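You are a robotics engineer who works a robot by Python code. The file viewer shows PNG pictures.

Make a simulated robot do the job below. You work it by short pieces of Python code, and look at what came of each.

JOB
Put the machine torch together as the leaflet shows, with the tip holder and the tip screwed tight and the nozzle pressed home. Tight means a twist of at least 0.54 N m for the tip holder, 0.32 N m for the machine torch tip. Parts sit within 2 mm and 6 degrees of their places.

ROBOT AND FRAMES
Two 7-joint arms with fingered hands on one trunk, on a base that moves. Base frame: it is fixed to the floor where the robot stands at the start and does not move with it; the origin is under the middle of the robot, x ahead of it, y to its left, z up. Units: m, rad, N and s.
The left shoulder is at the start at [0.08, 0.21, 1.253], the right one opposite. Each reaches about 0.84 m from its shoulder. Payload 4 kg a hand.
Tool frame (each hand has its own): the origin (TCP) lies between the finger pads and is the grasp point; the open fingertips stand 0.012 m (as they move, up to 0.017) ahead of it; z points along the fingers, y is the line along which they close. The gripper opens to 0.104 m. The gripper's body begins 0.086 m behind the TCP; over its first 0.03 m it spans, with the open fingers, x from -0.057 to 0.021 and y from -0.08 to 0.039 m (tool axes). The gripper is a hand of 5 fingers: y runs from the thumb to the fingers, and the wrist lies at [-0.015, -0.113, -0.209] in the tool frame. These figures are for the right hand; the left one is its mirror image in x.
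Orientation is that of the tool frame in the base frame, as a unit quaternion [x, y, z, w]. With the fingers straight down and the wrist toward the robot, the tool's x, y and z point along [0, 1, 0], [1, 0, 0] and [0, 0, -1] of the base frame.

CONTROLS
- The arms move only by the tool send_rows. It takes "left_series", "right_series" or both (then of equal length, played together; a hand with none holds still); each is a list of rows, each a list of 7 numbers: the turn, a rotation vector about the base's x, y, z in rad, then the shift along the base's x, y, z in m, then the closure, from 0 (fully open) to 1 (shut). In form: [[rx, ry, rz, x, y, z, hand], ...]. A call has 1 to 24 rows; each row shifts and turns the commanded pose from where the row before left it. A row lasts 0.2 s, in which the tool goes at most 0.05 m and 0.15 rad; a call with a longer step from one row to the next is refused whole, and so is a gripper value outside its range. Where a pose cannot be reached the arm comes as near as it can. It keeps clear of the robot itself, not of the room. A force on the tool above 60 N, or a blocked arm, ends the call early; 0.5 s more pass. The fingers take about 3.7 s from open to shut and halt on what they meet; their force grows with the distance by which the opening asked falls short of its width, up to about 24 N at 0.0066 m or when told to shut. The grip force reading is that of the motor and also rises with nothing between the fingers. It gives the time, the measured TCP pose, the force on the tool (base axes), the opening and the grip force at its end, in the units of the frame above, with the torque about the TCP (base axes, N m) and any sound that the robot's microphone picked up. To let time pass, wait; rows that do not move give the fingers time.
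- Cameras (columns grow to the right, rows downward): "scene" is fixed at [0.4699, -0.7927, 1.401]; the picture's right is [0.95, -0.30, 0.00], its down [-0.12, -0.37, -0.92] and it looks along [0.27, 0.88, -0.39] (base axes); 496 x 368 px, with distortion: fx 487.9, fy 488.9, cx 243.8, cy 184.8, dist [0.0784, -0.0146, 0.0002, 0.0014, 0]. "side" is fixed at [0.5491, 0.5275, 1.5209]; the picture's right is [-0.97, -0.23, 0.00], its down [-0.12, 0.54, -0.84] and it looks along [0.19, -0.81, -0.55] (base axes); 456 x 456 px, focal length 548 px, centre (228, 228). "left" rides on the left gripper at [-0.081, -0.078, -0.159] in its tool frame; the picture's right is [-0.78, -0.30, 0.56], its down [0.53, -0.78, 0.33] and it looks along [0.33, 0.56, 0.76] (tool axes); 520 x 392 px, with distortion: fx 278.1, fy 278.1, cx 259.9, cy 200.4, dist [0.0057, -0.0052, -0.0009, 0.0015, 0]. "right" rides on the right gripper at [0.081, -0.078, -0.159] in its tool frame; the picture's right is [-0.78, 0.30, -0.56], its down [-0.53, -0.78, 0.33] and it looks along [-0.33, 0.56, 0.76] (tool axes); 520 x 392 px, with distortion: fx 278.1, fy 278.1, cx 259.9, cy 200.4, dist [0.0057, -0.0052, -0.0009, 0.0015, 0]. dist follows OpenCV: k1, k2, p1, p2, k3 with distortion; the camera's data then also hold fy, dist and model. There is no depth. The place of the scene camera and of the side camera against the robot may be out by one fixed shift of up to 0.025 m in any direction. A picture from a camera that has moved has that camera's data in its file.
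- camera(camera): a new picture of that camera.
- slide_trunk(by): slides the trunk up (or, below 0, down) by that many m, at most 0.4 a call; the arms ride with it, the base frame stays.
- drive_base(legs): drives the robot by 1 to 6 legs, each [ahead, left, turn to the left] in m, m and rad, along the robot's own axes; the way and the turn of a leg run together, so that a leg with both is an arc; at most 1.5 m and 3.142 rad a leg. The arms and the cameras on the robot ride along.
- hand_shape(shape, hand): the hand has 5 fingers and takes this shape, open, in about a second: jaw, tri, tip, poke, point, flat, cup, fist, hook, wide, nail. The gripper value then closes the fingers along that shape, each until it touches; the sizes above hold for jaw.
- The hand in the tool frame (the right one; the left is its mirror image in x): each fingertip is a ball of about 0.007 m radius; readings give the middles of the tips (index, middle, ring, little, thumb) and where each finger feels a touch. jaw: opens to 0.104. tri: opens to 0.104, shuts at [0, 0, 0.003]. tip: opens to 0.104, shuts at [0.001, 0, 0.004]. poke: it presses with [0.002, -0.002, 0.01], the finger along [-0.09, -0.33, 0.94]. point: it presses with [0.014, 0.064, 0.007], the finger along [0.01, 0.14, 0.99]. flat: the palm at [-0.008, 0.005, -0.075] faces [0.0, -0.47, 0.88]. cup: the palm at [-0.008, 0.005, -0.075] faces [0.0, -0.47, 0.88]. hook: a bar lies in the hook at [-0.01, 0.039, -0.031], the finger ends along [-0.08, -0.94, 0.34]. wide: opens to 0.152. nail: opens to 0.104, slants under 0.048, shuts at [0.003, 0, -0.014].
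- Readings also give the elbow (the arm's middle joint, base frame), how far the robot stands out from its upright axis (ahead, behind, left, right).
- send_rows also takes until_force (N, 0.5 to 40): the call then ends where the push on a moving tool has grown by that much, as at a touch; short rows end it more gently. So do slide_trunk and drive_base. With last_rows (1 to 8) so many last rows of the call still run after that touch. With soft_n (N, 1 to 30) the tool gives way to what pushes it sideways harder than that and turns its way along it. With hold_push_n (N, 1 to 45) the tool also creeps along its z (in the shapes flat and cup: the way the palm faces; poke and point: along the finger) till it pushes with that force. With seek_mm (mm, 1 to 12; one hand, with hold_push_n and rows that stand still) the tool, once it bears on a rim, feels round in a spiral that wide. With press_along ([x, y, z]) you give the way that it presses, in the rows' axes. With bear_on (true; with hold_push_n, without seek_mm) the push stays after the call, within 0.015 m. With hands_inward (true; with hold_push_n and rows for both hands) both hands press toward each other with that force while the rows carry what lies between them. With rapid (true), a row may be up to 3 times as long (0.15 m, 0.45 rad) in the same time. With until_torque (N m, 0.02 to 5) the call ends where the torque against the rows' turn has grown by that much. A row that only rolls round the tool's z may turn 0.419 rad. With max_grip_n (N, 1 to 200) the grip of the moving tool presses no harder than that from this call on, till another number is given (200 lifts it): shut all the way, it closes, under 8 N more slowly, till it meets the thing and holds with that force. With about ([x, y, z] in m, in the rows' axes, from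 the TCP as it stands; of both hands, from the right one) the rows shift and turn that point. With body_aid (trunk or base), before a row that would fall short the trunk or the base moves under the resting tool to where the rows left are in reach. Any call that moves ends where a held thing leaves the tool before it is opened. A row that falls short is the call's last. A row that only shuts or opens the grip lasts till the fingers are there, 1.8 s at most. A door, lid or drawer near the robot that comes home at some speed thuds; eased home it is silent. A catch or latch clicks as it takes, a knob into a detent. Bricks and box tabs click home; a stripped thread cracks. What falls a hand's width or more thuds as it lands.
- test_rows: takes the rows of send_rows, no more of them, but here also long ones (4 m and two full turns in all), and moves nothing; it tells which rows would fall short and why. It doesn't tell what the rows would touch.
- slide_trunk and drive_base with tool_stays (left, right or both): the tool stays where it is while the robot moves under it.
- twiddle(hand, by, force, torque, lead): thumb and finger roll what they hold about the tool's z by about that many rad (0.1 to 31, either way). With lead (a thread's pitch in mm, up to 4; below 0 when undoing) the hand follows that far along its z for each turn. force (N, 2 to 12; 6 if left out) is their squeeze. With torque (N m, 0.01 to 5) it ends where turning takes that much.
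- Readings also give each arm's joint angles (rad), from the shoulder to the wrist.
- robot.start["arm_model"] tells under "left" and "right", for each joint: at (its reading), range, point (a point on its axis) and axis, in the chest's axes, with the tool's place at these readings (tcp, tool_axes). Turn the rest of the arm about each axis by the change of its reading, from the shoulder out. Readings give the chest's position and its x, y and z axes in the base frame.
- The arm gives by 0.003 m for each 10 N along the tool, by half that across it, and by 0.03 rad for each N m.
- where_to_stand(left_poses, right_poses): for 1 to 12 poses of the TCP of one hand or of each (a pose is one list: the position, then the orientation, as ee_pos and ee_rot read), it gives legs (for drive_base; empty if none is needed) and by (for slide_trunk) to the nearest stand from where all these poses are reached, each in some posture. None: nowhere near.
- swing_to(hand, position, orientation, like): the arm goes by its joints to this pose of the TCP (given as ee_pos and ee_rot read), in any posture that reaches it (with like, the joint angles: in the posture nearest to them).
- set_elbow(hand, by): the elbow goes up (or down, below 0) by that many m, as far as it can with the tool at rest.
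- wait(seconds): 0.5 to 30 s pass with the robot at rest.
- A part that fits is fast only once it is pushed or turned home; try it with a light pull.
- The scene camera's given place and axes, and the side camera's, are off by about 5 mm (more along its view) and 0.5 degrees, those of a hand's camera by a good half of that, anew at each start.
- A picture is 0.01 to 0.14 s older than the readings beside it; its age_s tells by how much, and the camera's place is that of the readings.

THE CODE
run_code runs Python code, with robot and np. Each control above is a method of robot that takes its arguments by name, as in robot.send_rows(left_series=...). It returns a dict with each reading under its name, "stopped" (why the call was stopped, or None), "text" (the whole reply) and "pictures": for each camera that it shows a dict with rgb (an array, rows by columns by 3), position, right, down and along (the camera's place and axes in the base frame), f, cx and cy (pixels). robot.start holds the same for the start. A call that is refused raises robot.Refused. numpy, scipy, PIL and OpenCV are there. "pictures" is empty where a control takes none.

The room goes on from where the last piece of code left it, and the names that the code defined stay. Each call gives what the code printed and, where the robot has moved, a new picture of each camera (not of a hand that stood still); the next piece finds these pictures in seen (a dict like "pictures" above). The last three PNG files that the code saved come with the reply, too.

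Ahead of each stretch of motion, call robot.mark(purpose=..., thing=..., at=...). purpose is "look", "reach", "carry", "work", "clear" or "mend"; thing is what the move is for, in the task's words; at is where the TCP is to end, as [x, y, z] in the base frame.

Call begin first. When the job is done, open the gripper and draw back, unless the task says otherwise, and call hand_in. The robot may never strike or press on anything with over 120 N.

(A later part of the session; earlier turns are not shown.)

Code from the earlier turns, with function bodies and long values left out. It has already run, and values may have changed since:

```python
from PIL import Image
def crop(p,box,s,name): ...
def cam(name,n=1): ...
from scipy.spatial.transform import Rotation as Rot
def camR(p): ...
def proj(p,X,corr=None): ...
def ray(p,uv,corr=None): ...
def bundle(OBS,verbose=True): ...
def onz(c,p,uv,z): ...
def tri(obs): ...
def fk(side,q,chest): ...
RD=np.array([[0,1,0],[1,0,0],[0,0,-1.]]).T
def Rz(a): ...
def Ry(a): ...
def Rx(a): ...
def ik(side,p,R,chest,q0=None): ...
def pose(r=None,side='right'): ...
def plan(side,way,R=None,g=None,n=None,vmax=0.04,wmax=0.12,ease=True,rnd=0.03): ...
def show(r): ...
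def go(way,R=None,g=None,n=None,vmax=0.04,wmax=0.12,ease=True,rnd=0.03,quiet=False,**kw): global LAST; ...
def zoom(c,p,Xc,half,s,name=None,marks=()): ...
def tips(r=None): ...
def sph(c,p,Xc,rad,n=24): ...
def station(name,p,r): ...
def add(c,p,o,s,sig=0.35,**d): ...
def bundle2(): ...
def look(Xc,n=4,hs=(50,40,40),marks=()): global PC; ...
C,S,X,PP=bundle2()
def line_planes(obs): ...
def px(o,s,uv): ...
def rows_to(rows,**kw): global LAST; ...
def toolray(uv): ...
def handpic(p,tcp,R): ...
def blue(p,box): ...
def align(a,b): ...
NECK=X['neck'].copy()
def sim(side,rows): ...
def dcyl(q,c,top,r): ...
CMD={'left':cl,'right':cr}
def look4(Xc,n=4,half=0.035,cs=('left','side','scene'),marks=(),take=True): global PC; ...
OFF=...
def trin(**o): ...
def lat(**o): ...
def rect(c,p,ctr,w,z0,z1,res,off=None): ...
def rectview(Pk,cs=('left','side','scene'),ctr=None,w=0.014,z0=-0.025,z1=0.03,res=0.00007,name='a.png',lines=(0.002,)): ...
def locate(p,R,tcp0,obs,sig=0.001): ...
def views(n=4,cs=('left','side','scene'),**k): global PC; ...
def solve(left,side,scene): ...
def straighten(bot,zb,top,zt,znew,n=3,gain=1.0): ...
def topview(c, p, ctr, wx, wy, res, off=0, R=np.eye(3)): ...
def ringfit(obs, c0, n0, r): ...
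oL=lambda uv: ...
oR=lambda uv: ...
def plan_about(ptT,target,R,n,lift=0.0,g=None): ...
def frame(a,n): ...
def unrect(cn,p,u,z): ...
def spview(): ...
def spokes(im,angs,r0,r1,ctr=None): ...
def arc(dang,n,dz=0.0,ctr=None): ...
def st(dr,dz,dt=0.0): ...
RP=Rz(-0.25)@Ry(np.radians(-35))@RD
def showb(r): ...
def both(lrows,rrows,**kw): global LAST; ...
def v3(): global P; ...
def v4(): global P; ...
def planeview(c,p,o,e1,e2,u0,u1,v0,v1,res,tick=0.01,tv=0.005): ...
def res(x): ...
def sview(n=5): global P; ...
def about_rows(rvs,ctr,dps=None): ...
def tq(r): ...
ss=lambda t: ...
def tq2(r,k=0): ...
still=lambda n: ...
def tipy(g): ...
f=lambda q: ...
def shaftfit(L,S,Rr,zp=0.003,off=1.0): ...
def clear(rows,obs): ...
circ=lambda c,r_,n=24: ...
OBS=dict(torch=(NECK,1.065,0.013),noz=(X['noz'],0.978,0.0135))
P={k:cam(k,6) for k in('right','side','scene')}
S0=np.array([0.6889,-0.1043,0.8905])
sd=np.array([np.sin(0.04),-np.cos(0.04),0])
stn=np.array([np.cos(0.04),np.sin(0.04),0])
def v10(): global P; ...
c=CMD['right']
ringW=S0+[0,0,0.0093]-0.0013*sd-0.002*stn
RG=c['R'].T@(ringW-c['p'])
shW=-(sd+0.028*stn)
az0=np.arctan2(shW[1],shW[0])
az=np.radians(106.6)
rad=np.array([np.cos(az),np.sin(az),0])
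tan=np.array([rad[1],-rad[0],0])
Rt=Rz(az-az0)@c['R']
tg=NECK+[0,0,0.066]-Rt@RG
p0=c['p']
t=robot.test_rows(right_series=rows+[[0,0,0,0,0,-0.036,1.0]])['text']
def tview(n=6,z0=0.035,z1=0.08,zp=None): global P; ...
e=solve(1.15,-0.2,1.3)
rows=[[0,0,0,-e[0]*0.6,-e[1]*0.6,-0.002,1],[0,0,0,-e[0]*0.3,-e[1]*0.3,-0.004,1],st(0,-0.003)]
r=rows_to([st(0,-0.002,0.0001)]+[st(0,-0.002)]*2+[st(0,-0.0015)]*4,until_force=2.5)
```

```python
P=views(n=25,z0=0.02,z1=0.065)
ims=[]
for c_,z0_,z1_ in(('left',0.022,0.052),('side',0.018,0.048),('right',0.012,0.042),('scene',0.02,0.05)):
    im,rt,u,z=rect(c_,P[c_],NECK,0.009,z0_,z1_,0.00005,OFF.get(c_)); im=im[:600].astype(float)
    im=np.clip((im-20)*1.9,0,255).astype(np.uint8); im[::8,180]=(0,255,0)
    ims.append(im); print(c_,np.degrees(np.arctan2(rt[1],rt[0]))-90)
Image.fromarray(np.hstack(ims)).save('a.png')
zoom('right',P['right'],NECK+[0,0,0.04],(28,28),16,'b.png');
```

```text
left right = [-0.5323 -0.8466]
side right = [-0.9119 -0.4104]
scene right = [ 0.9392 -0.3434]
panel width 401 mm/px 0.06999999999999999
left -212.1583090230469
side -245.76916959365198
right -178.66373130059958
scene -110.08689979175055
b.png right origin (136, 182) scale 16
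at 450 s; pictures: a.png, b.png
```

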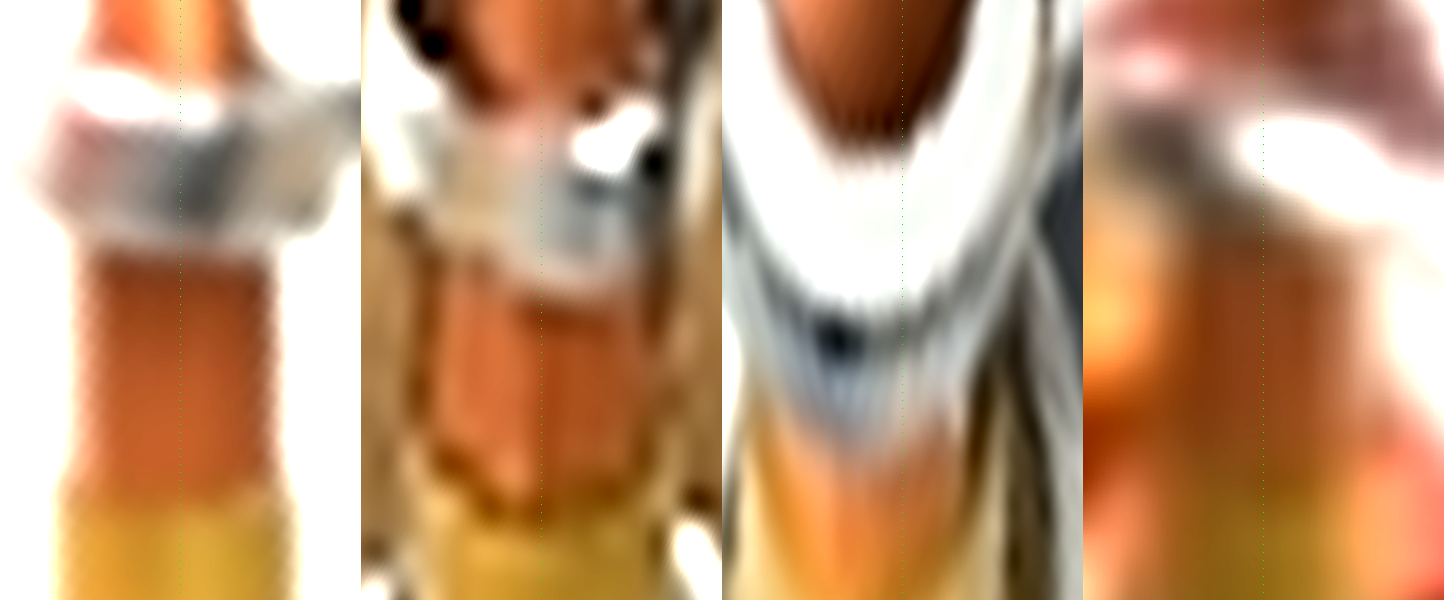

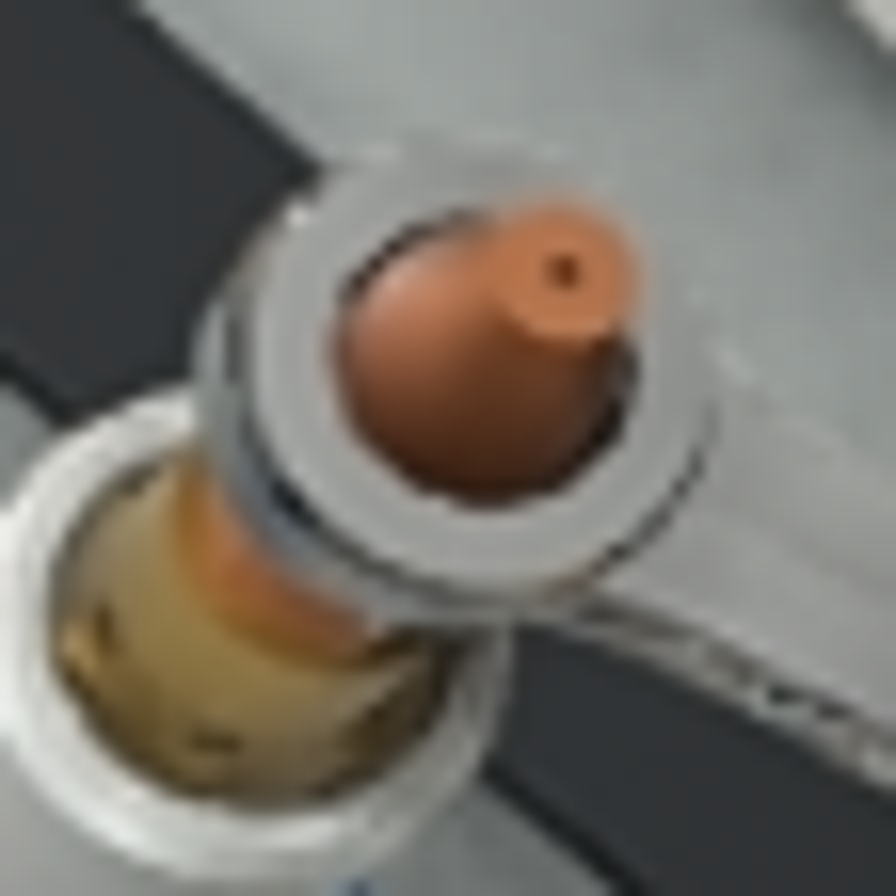

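```python
c=CMD['right']; RCn=c['p']+c['R']@RG-[0,0,0.002]
rows=about_rows([np.radians(2.0)*rad+[0,0,np.radians(0.35)]]*2,RCn,[0.0002*tan]*2)
r=rows_to(rows)
tview(z0=0.02,z1=0.065)
```

```text
t 451.1 stop: stopped in row 2 (right hand): the held thing left the tool; the commanded pose is now the measured one | pos [ 0.7915 -0.0268  1.0575] rot [-0.0113  0.0709  0.2709] | cmd [ 0.7915 -0.0268  1.0575]
    right_ft_force: [0.0, 0.1, 0.7]
    right_torque: [0.0, 0.05, 0.01]
    right_finger_gap: 0.0021
    right_finger_force: 0.1
    right_fingertips: [[0.0089, 0.0064, 0.0028], [-0.0088, 0.0057, 0.0028], [-0.0252, -0.0063, -0.0609], [-0.0362, -0.0083, -0.0652], [0.0011, -0.0052, 0.002]]
    right_touch: [[0.0082, 0.0019, 0.0072], -, -, -, -]
    right_joint angles: [0.59, 1.136, -1.271, 1.449, 0.829, -1.271, 0.482]
    right joints allow a turn about the tool's z of: [2.269, -1.745]
    stopped in row 2 (right hand): the held thing left the tool; the commanded pose is now the measured one
left right = [-0.5323 -0.8466]
side right = [-0.9119 -0.4104]
scene right = [ 0.9392 -0.3434]
panel width 430 mm/px 0.06999999999999999
plane 0.04610127981136225
at 451 s; pictures: scene, right, side, a.png, b.png
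```

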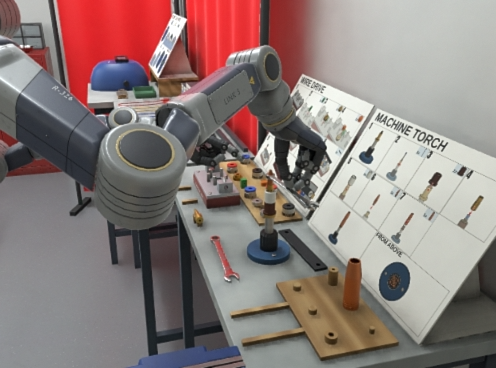

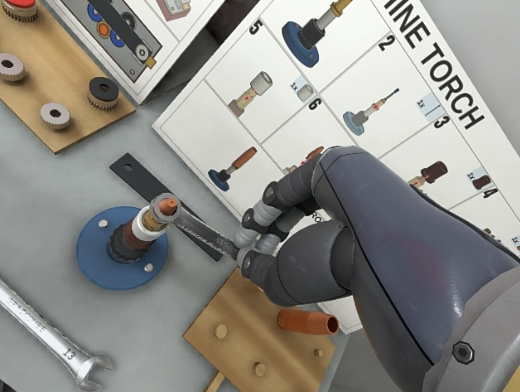

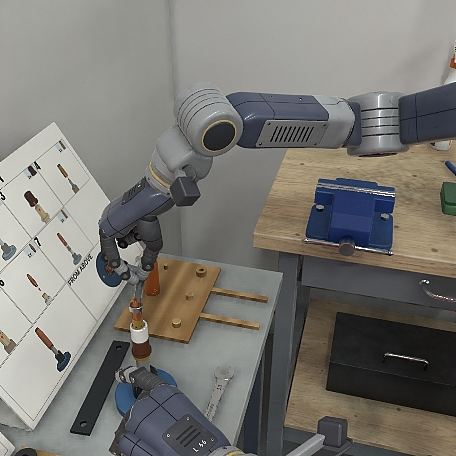

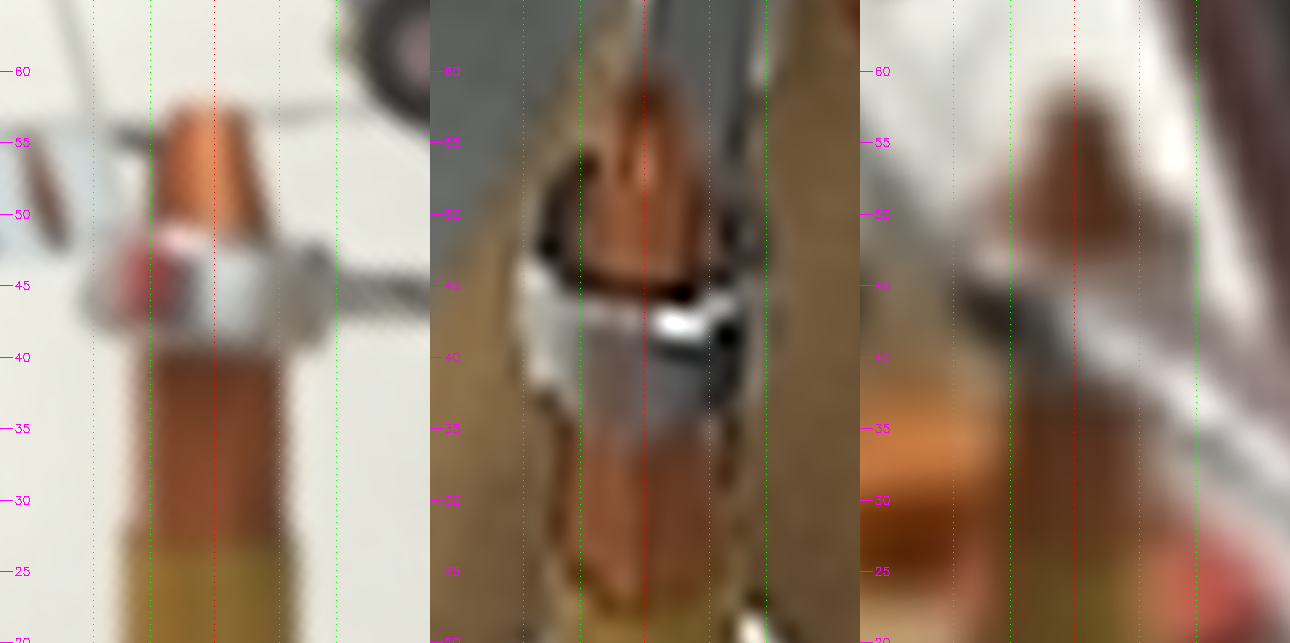

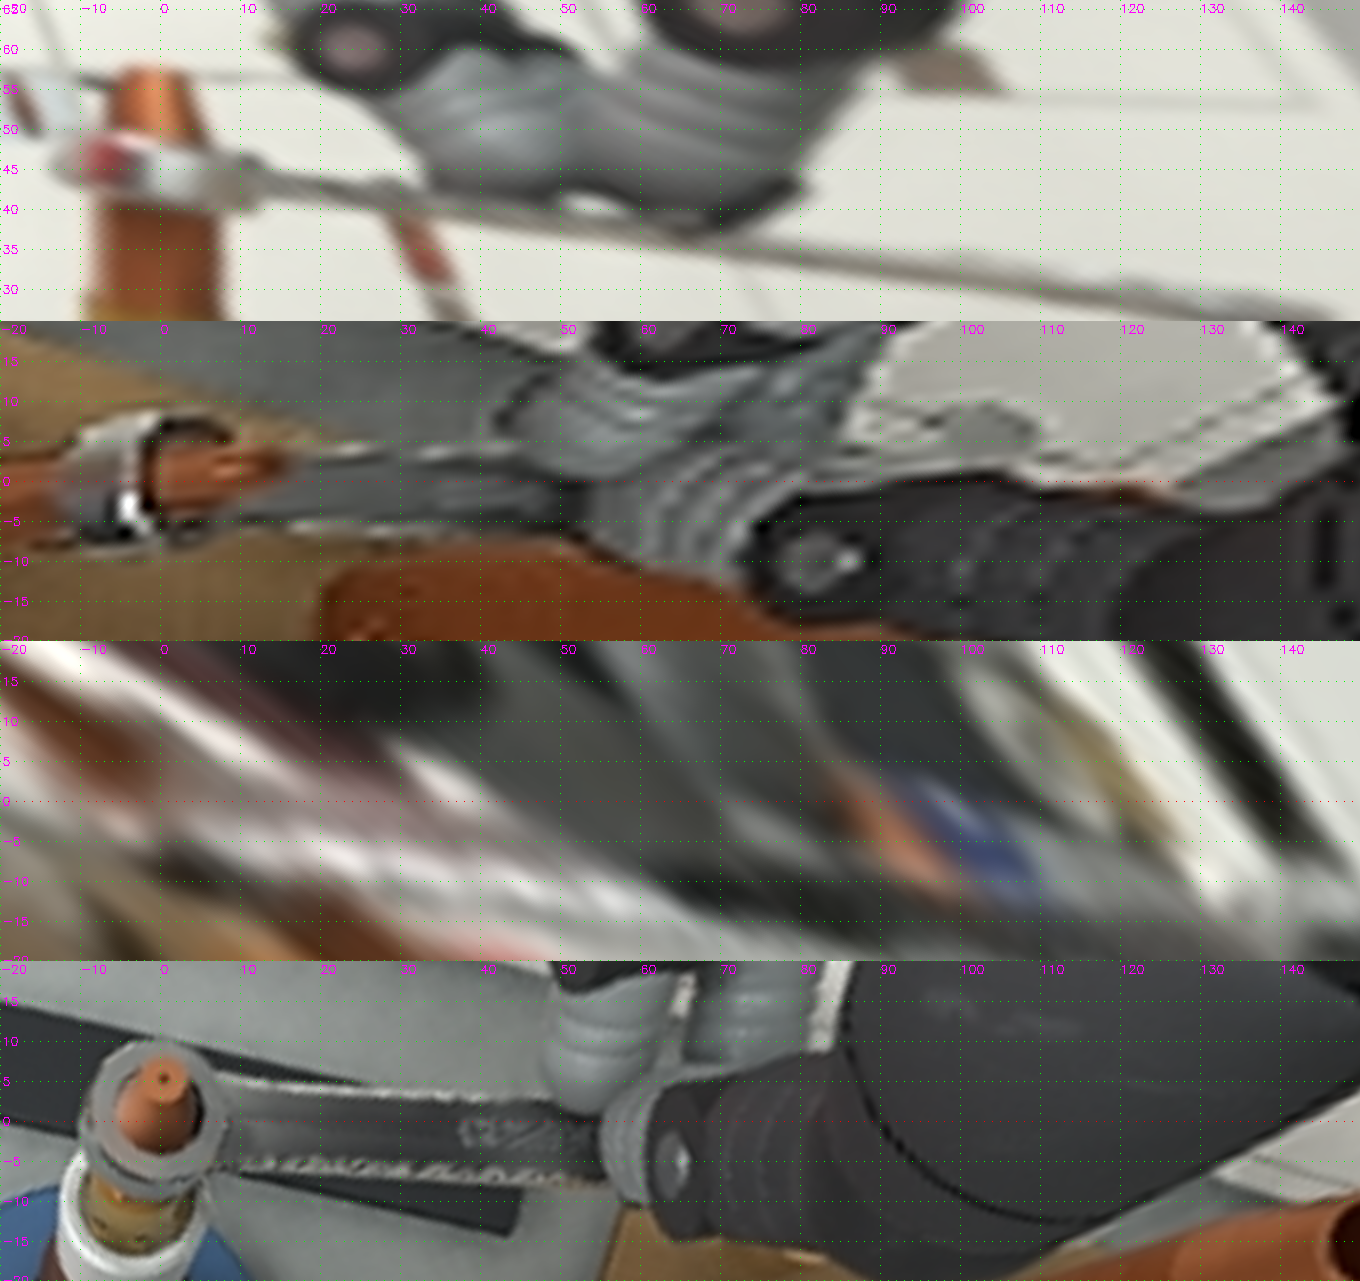

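```python
x=shaftfit([(20,42.3),(100,31.2)],[(20,-1.2),(45,-2.0)],[(15,-0.9),(45,-2.5)],zp=0.0461,off=0.8)
az=az+x[1]; rad=np.array([np.cos(az),np.sin(az),0]); tan=np.array([rad[1],-rad[0],0]); dr=np.arctan(-x[2])
Rg=Rot.from_rotvec(dr*tan).as_matrix()@Rz(az-np.pi/2-0.02)@RD
mid=NECK+[0,0,x[0]]+0.078*(-rad*np.cos(dr)-np.array([0,0,np.sin(dr)]))
tg=mid-Rg@[0,-0.0003,0.0029]; print(np.degrees(az),np.degrees(dr),tg)
p0=CMD['right']['p']
robot.mark(purpose='mend',thing='10 mm spanner',at=[float(v) for v in tg])
rv=Rot.from_matrix(Rg@CMD['right']['R'].T).as_rotvec(); rows=[]; prev=p0; up=0; n=10
for i in range(1,n+1):
    t=i/n; u=ss((t-0.1)/0.7); d=tg-p0
    p=p0+d*[u,u,0]+[0,0,0.004*ss(t/0.2)+(d[2]-0.004)*ss((t-0.55)/0.45)]
    g=float(np.interp(i,[1,6,10],[1,0.73,0.73])); rows.append([float(v) for v in list(rv*(u-up))+list(p-prev)+[g]]); prev=p; up=u
t=robot.test_rows(right_series=rows)['text']; print(t[:100])
if t.startswith('every') and abs(np.degrees(az)-107)<4:
    r=rows_to(rows)
    tview(z0=0.02,z1=0.065,zp=0.035)
```

```text
[ 0.0449 -0.0134 -0.1369] [-0.7703 -7.8425] [-0.1   0.02  0.15 -0.07  0.27 -0.08]
105.8296988378009 7.794090911320967 [ 0.7932 -0.0419  1.0445]
every row is in reach
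right fingertips at the last pose, as now bent (base frame): [[0.797, -0.032, 
t 453.5 stop: None | pos [ 0.7931 -0.043   1.0444] rot [0.1363 0.017  0.2541] | cmd [ 0.7932 -0.0419  1.0445]
    right_ft_force: [-0.4, -0.5, 0.1]
    right_torque: [0.0, 0.0, -0.03]
    right_finger_gap: 0.0285
    right_finger_force: 0.0
    right_fingertips: [[0.0089, 0.0204, 0.004], [-0.0092, 0.0209, 0.0032], [-0.0243, -0.0069, -0.054], [-0.0367, -0.0082, -0.0618], [-0.0001, -0.0221, 0.0024]]
    right_joint angles: [0.707, 1.025, -1.236, 1.468, 0.866, -1.148, 0.4]
    right joints allow a turn about the tool's z of: [2.443, -1.745]
left right = [-0.5323 -0.8466]
side right = [-0.9119 -0.4104]
scene right = [ 0.9392 -0.3434]
panel width 430 mm/px 0.06999999999999999
plane 0.035
at 453 s; pictures: scene, right, side, a.png, b.png
```

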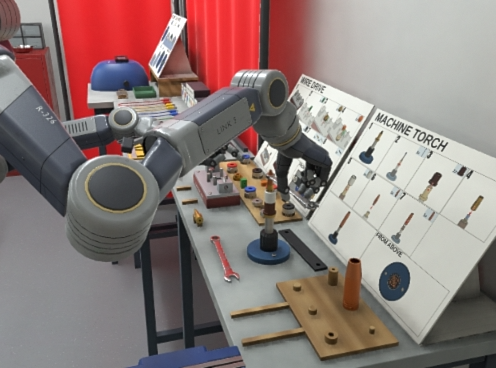

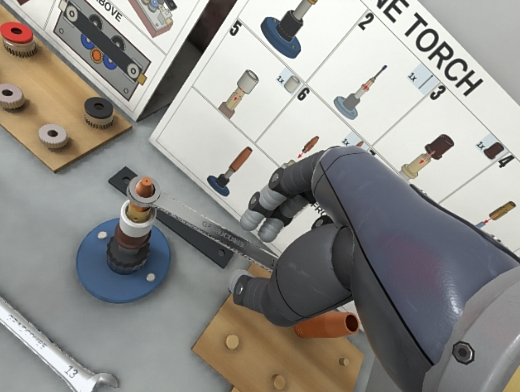

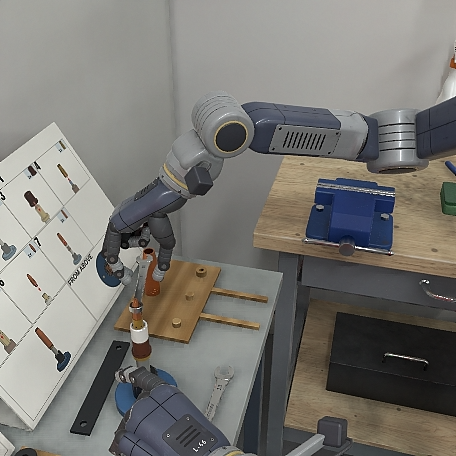

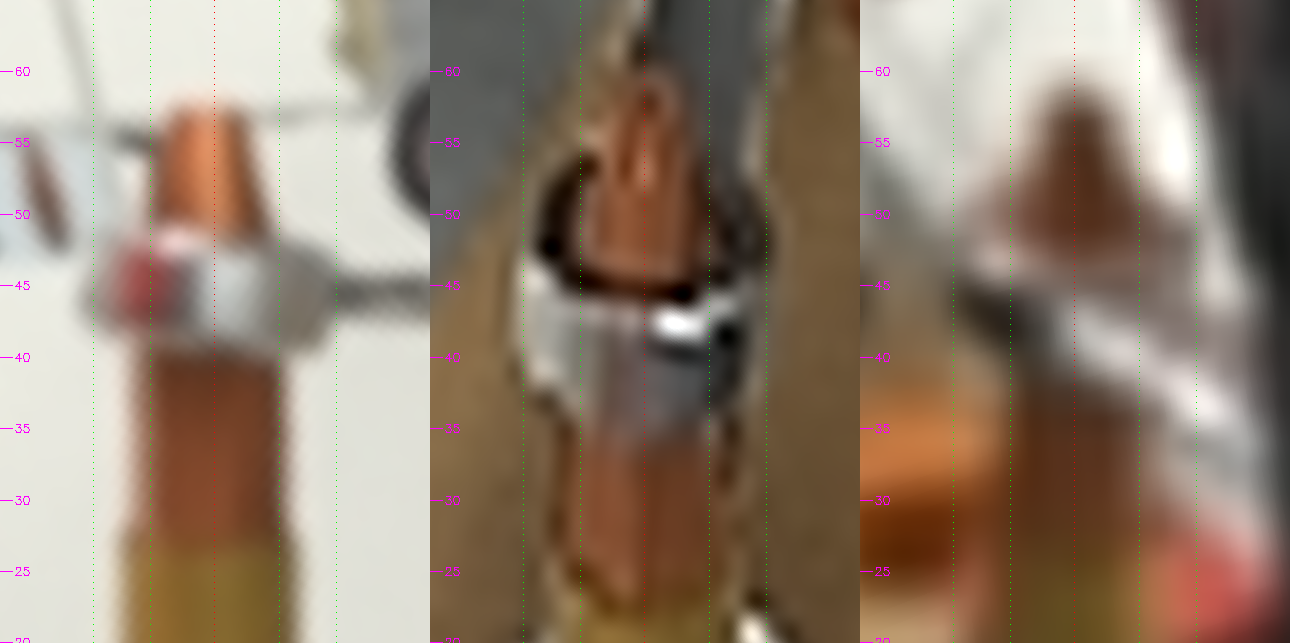

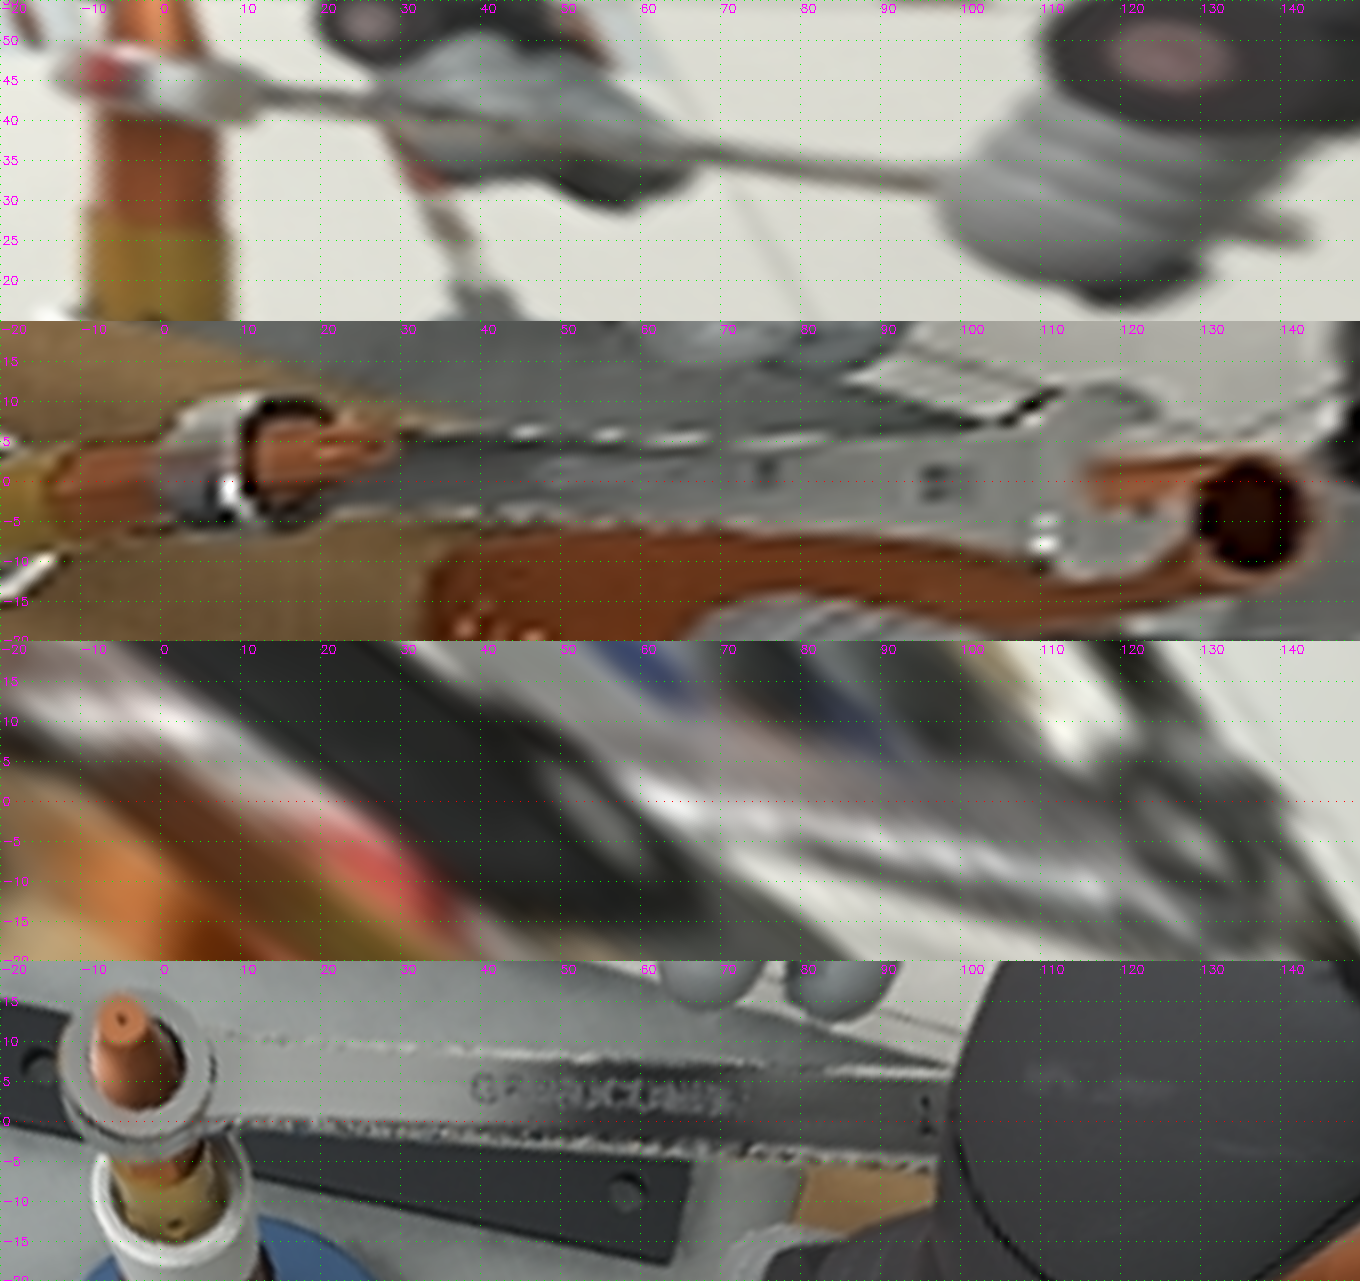

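```python
rows=[st(0,0,-0.0004)]; rows[0][6]=0.785
r=rows_to(rows+[[0]*6+[1.0]]*3,max_grip_n=6)
tview(z0=0.02,z1=0.065,zp=0.035)
```

```text
t 455.8 stop: None | pos [ 0.7923 -0.0418  1.0438] rot [0.1363 0.017  0.2541] | cmd [ 0.7929 -0.042   1.0445]
    right_ft_force: [0.6, 0.1, -0.8]
    right_mean force: [0.13, 0.21, -0.13]
    right_torque: [-0.03, -0.01, -0.02]
    right_finger_gap: 0.0048
    right_finger_force: 6.1
    right_fingertips: [[0.008, 0.0045, 0.0033], [-0.0093, 0.0046, 0.0028], [-0.0253, -0.0067, -0.0635], [-0.0364, -0.0068, -0.068], [-0.0003, -0.0063, 0.0009]]
    right_touch: [[0.0093, 0.0041, -0.0065], -, -, -, [0.0006, -0.0039, -0.0054]]
    right_joint angles: [0.709, 1.023, -1.236, 1.471, 0.864, -1.15, 0.401]
    right joints allow a turn about the tool's z of: [2.443, -1.745]
left right = [-0.5323 -0.8466]
side right = [-0.9119 -0.4104]
scene right = [ 0.9392 -0.3434]
panel width 430 mm/px 0.06999999999999999
plane 0.035
at 456 s; pictures: scene, right, side, a.png, b.png
```

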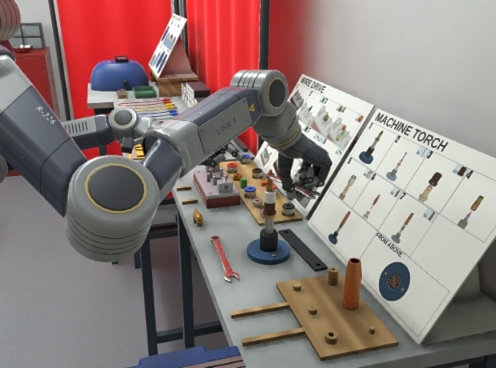

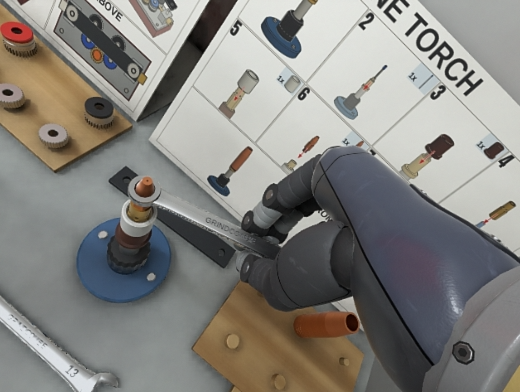

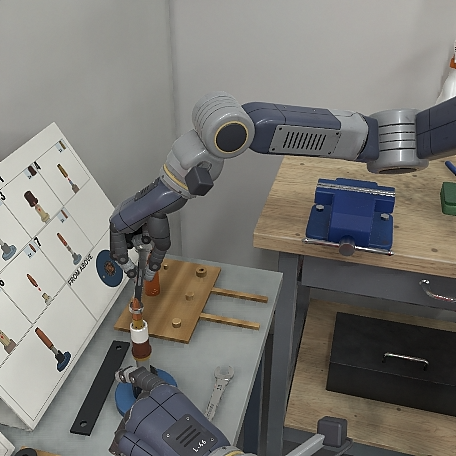

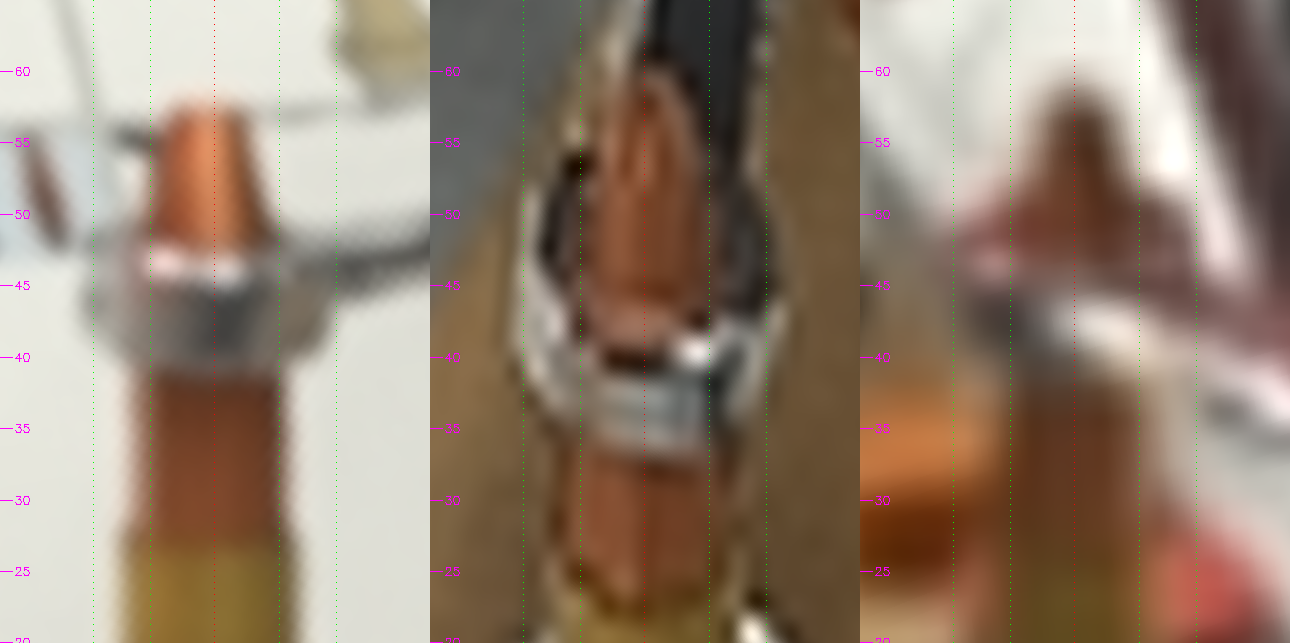

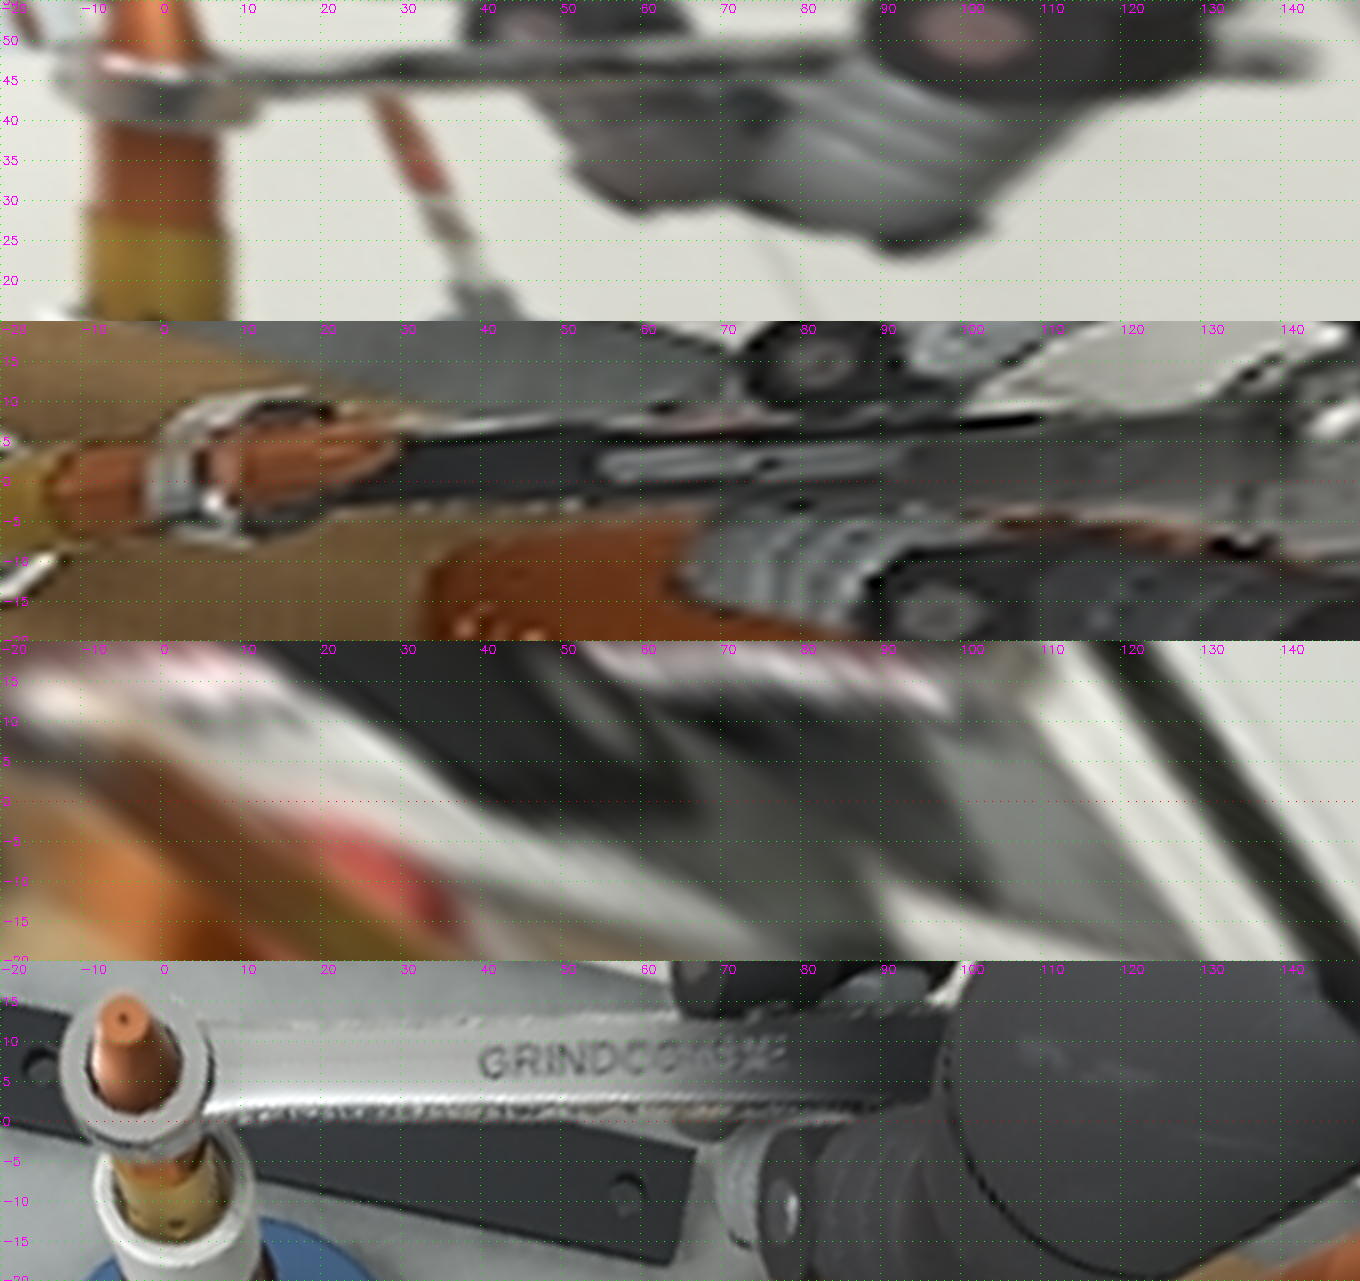

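```python
print(r['left_fingertips'])
LI=np.array(r['left_fingertips'][0])
ball=NECK-0.019*rad+[0,0.001,0.058]
tgt=ball-RP@LI; print(tgt)
lrows,cl=plan('left',[tgt+[-0.012,0.06,0.022],tgt+[0,0.003,0.02],tgt],RP,0.0,n=12,rnd=0.012)
for p,R in sim('left',np.array(lrows)): print(np.round((p+R@LI-NECK)*1000,1))
c=CMD['right']; sp=c['p']+c['R']@[0.003,0,-0.007]
u=np.diff(ss(np.linspace(0,1,13)))
rrows=about_rows([np.radians(4.0)*k*rad for k in u],sp,[k*(np.array([0,0,-0.003])+0.0018*tan) for k in u])
t=robot.test_rows(left_series=lrows,right_series=[[float(v) for v in x] for x in rrows])['text']; print(t[:100])
if t.startswith('every'):
    robot.mark(purpose='reach',thing='10 mm spanner',at=[float(v) for v in tgt])
    r=both(lrows,rrows)
def v5():
    global P
    P={k:cam(k,8) for k in('left','right','side','scene')}
    P['right']=handpic(P['right'],CMD['right']['p'],CMD['right']['R'])
    rectview(P,cs=('side','scene','left'),z0=0.02,z1=0.065,res=0.00007,w=0.015,lines=(0.0045,0.0085))
    crop(P['right'],(110,150,310,280),6,'b.png')
    Image.fromarray(planeview('left',P['left'],NECK,-rad,[0,0,1],-0.02,0.15,0.015,0.07,0.000125)).save('c.png')
v5()
```

```text
[[-0.014, 0.062, -0.0002], [0.0087, -0.0066, -0.0585], [0.0253, -0.0101, -0.0632], [0.0371, -0.0103, -0.0672], [-0.0176, 0.0306, -0.0279]]
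[0.7313 0.0416 1.0295]
[-25.8 108.3  49.3]
[-24.3 100.9  52.8]
[-22.   89.7  58. ]
[-19.1  75.6  64.6]
[-15.9  59.7  72. ]
[-12.3  42.7  79.5]
[-7.5 24.6 81.2]
[-2.4  7.3 80. ]
[ 2.  -7.8 78.7]
[  4.5 -16.2  70.1]
[  5.  -17.   61.2]
[  5.2 -17.3  58. ]
every row is in reach
left fingertips at the last pose, as now bent (base frame): [[0.777, 0.016, 1.
t 458.6 stop None
   left [0.7319 0.0408 1.0286] cmd [0.7313 0.0416 1.0295] F [-0.1, 0.1, -0.2] T [0.01, 0.01, -0.03] touch None gap 0.0959
   right [ 0.7942 -0.042   1.0412] cmd [ 0.7941 -0.0416  1.0415] F [0.9, 1.2, -0.2] T [0.03, -0.02, -0.06] touch [[0.0088, 0.0024, -0.0075], None, None, None, [-0.0015, -0.0048, -0.0052]] gap 0.0004
side right = [-0.9119 -0.4104]
scene right = [ 0.9392 -0.3434]
left right = [ 0.1449 -0.9894]
panel width 430 mm/px 0.06999999999999999
at 459 s; pictures: scene, right, left, side, a.png, b.png, c.png
```

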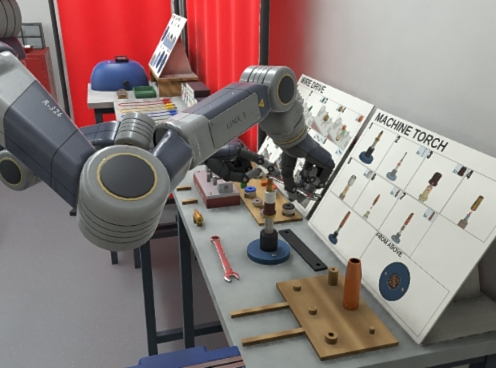

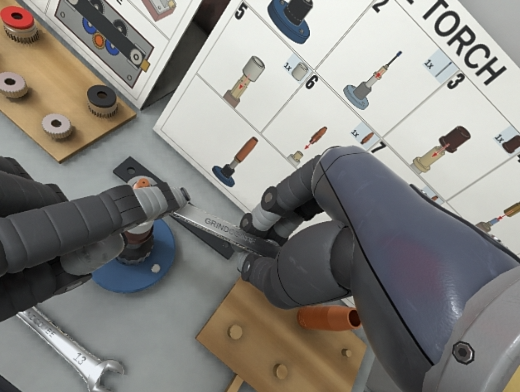

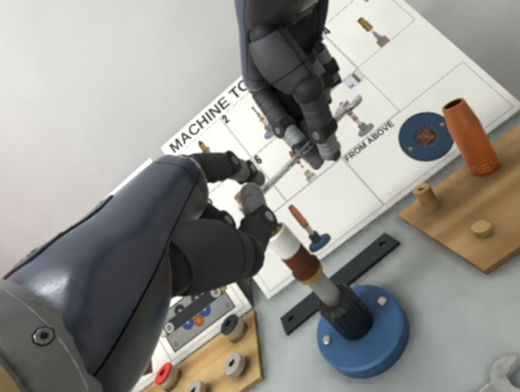

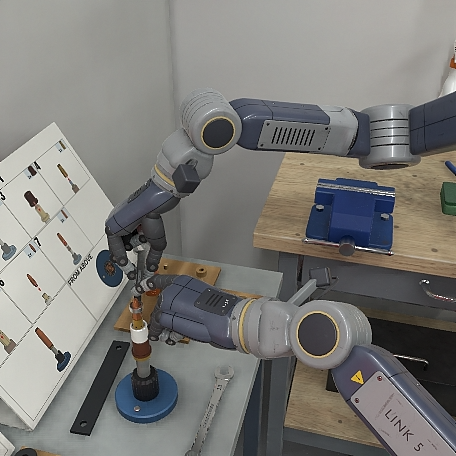

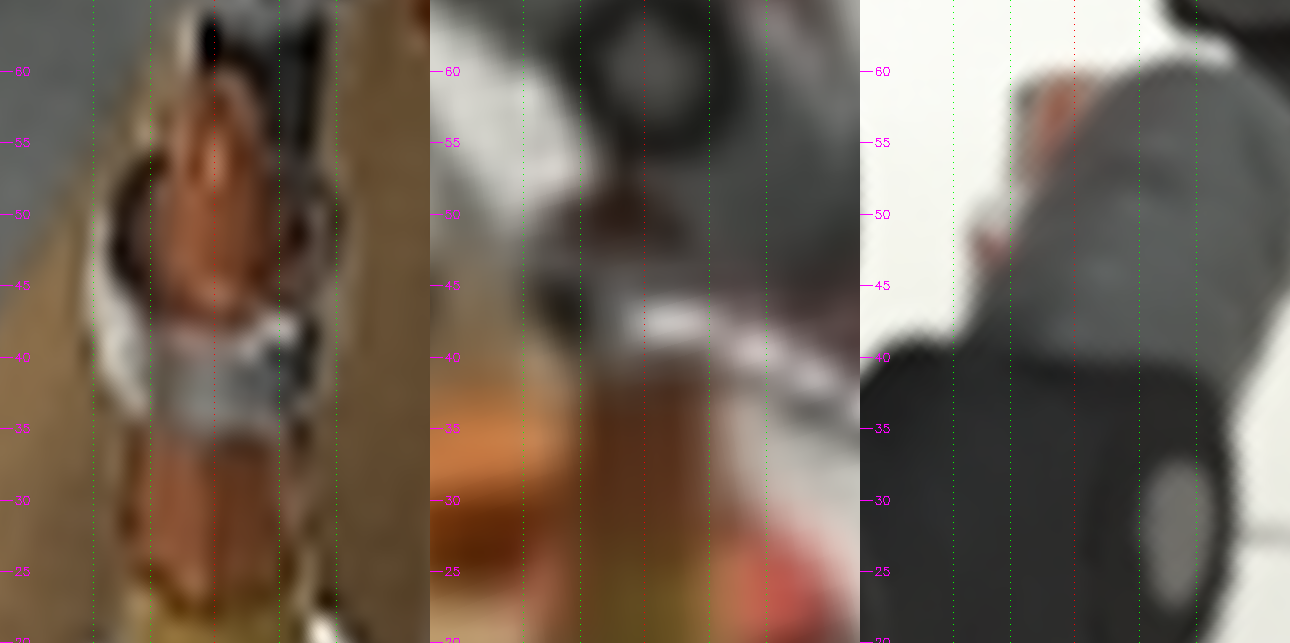

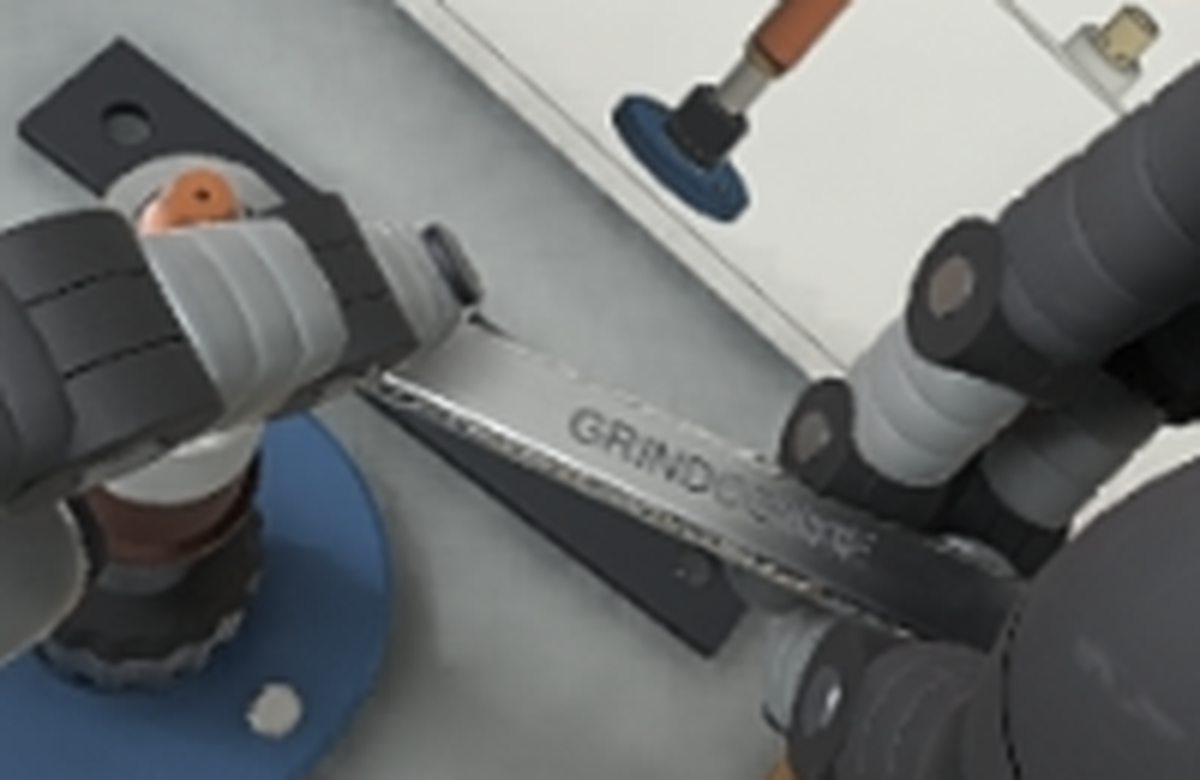

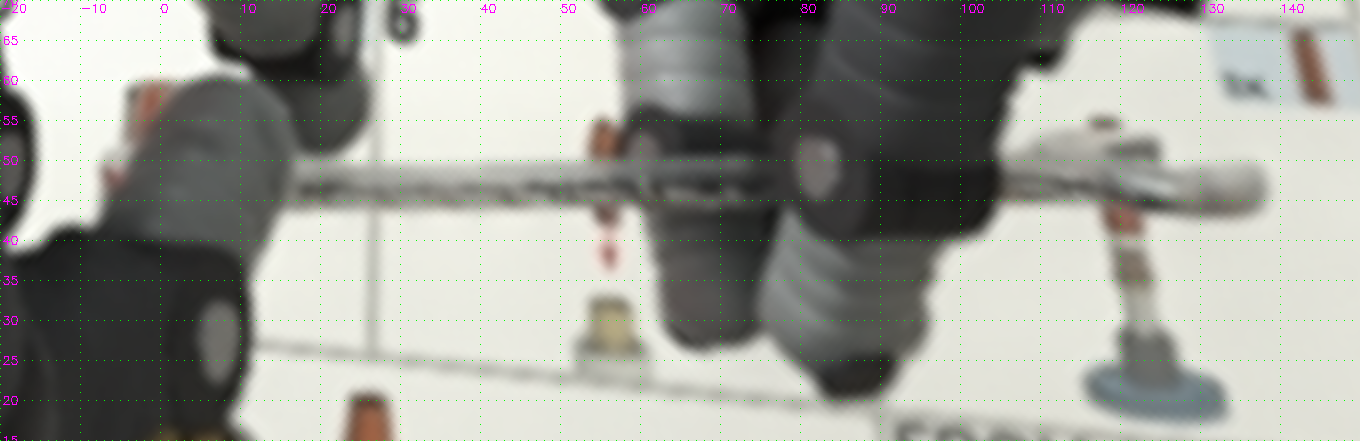

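```python
robot.mark(purpose='work',thing='10 mm spanner',at=[float(v) for v in CMD['left']['p']-[0,0,0.014]])
r=both([[0,0,0,0,0,-d,0] for d in(0.0015,0.0015,0.001,0.001,0.001,0.001,0,0,0)],None,until_force=3.5)
v5()
```

```text
t 461.0 stop None
   left [0.7309 0.0414 1.0229] cmd [0.7313 0.0416 1.0225] F [-0.7, 1.2, 2.6] T [-0.08, -0.08, 0.0] touch [[-0.0137, 0.0613, 0.0042], None, None, None, None] gap 0.0002
   right [ 0.7941 -0.0421  1.0409] cmd [ 0.7941 -0.0416  1.0415] F [0.1, 0.3, -0.3] T [-0.03, 0.03, -0.02] touch [[0.0103, 0.0041, -0.0081], None, None, None, [0.0006, -0.0039, -0.0058]] gap 0.0
   left_mean force: [-0.84, -0.06, 2.08]
   right_mean force: [0.12, 0.63, -0.04]
side right = [-0.9119 -0.4104]
scene right = [ 0.9392 -0.3434]
left right = [ 0.1386 -0.9903]
panel width 430 mm/px 0.06999999999999999
at 461 s; pictures: scene, left, side, a.png, b.png, c.png
```

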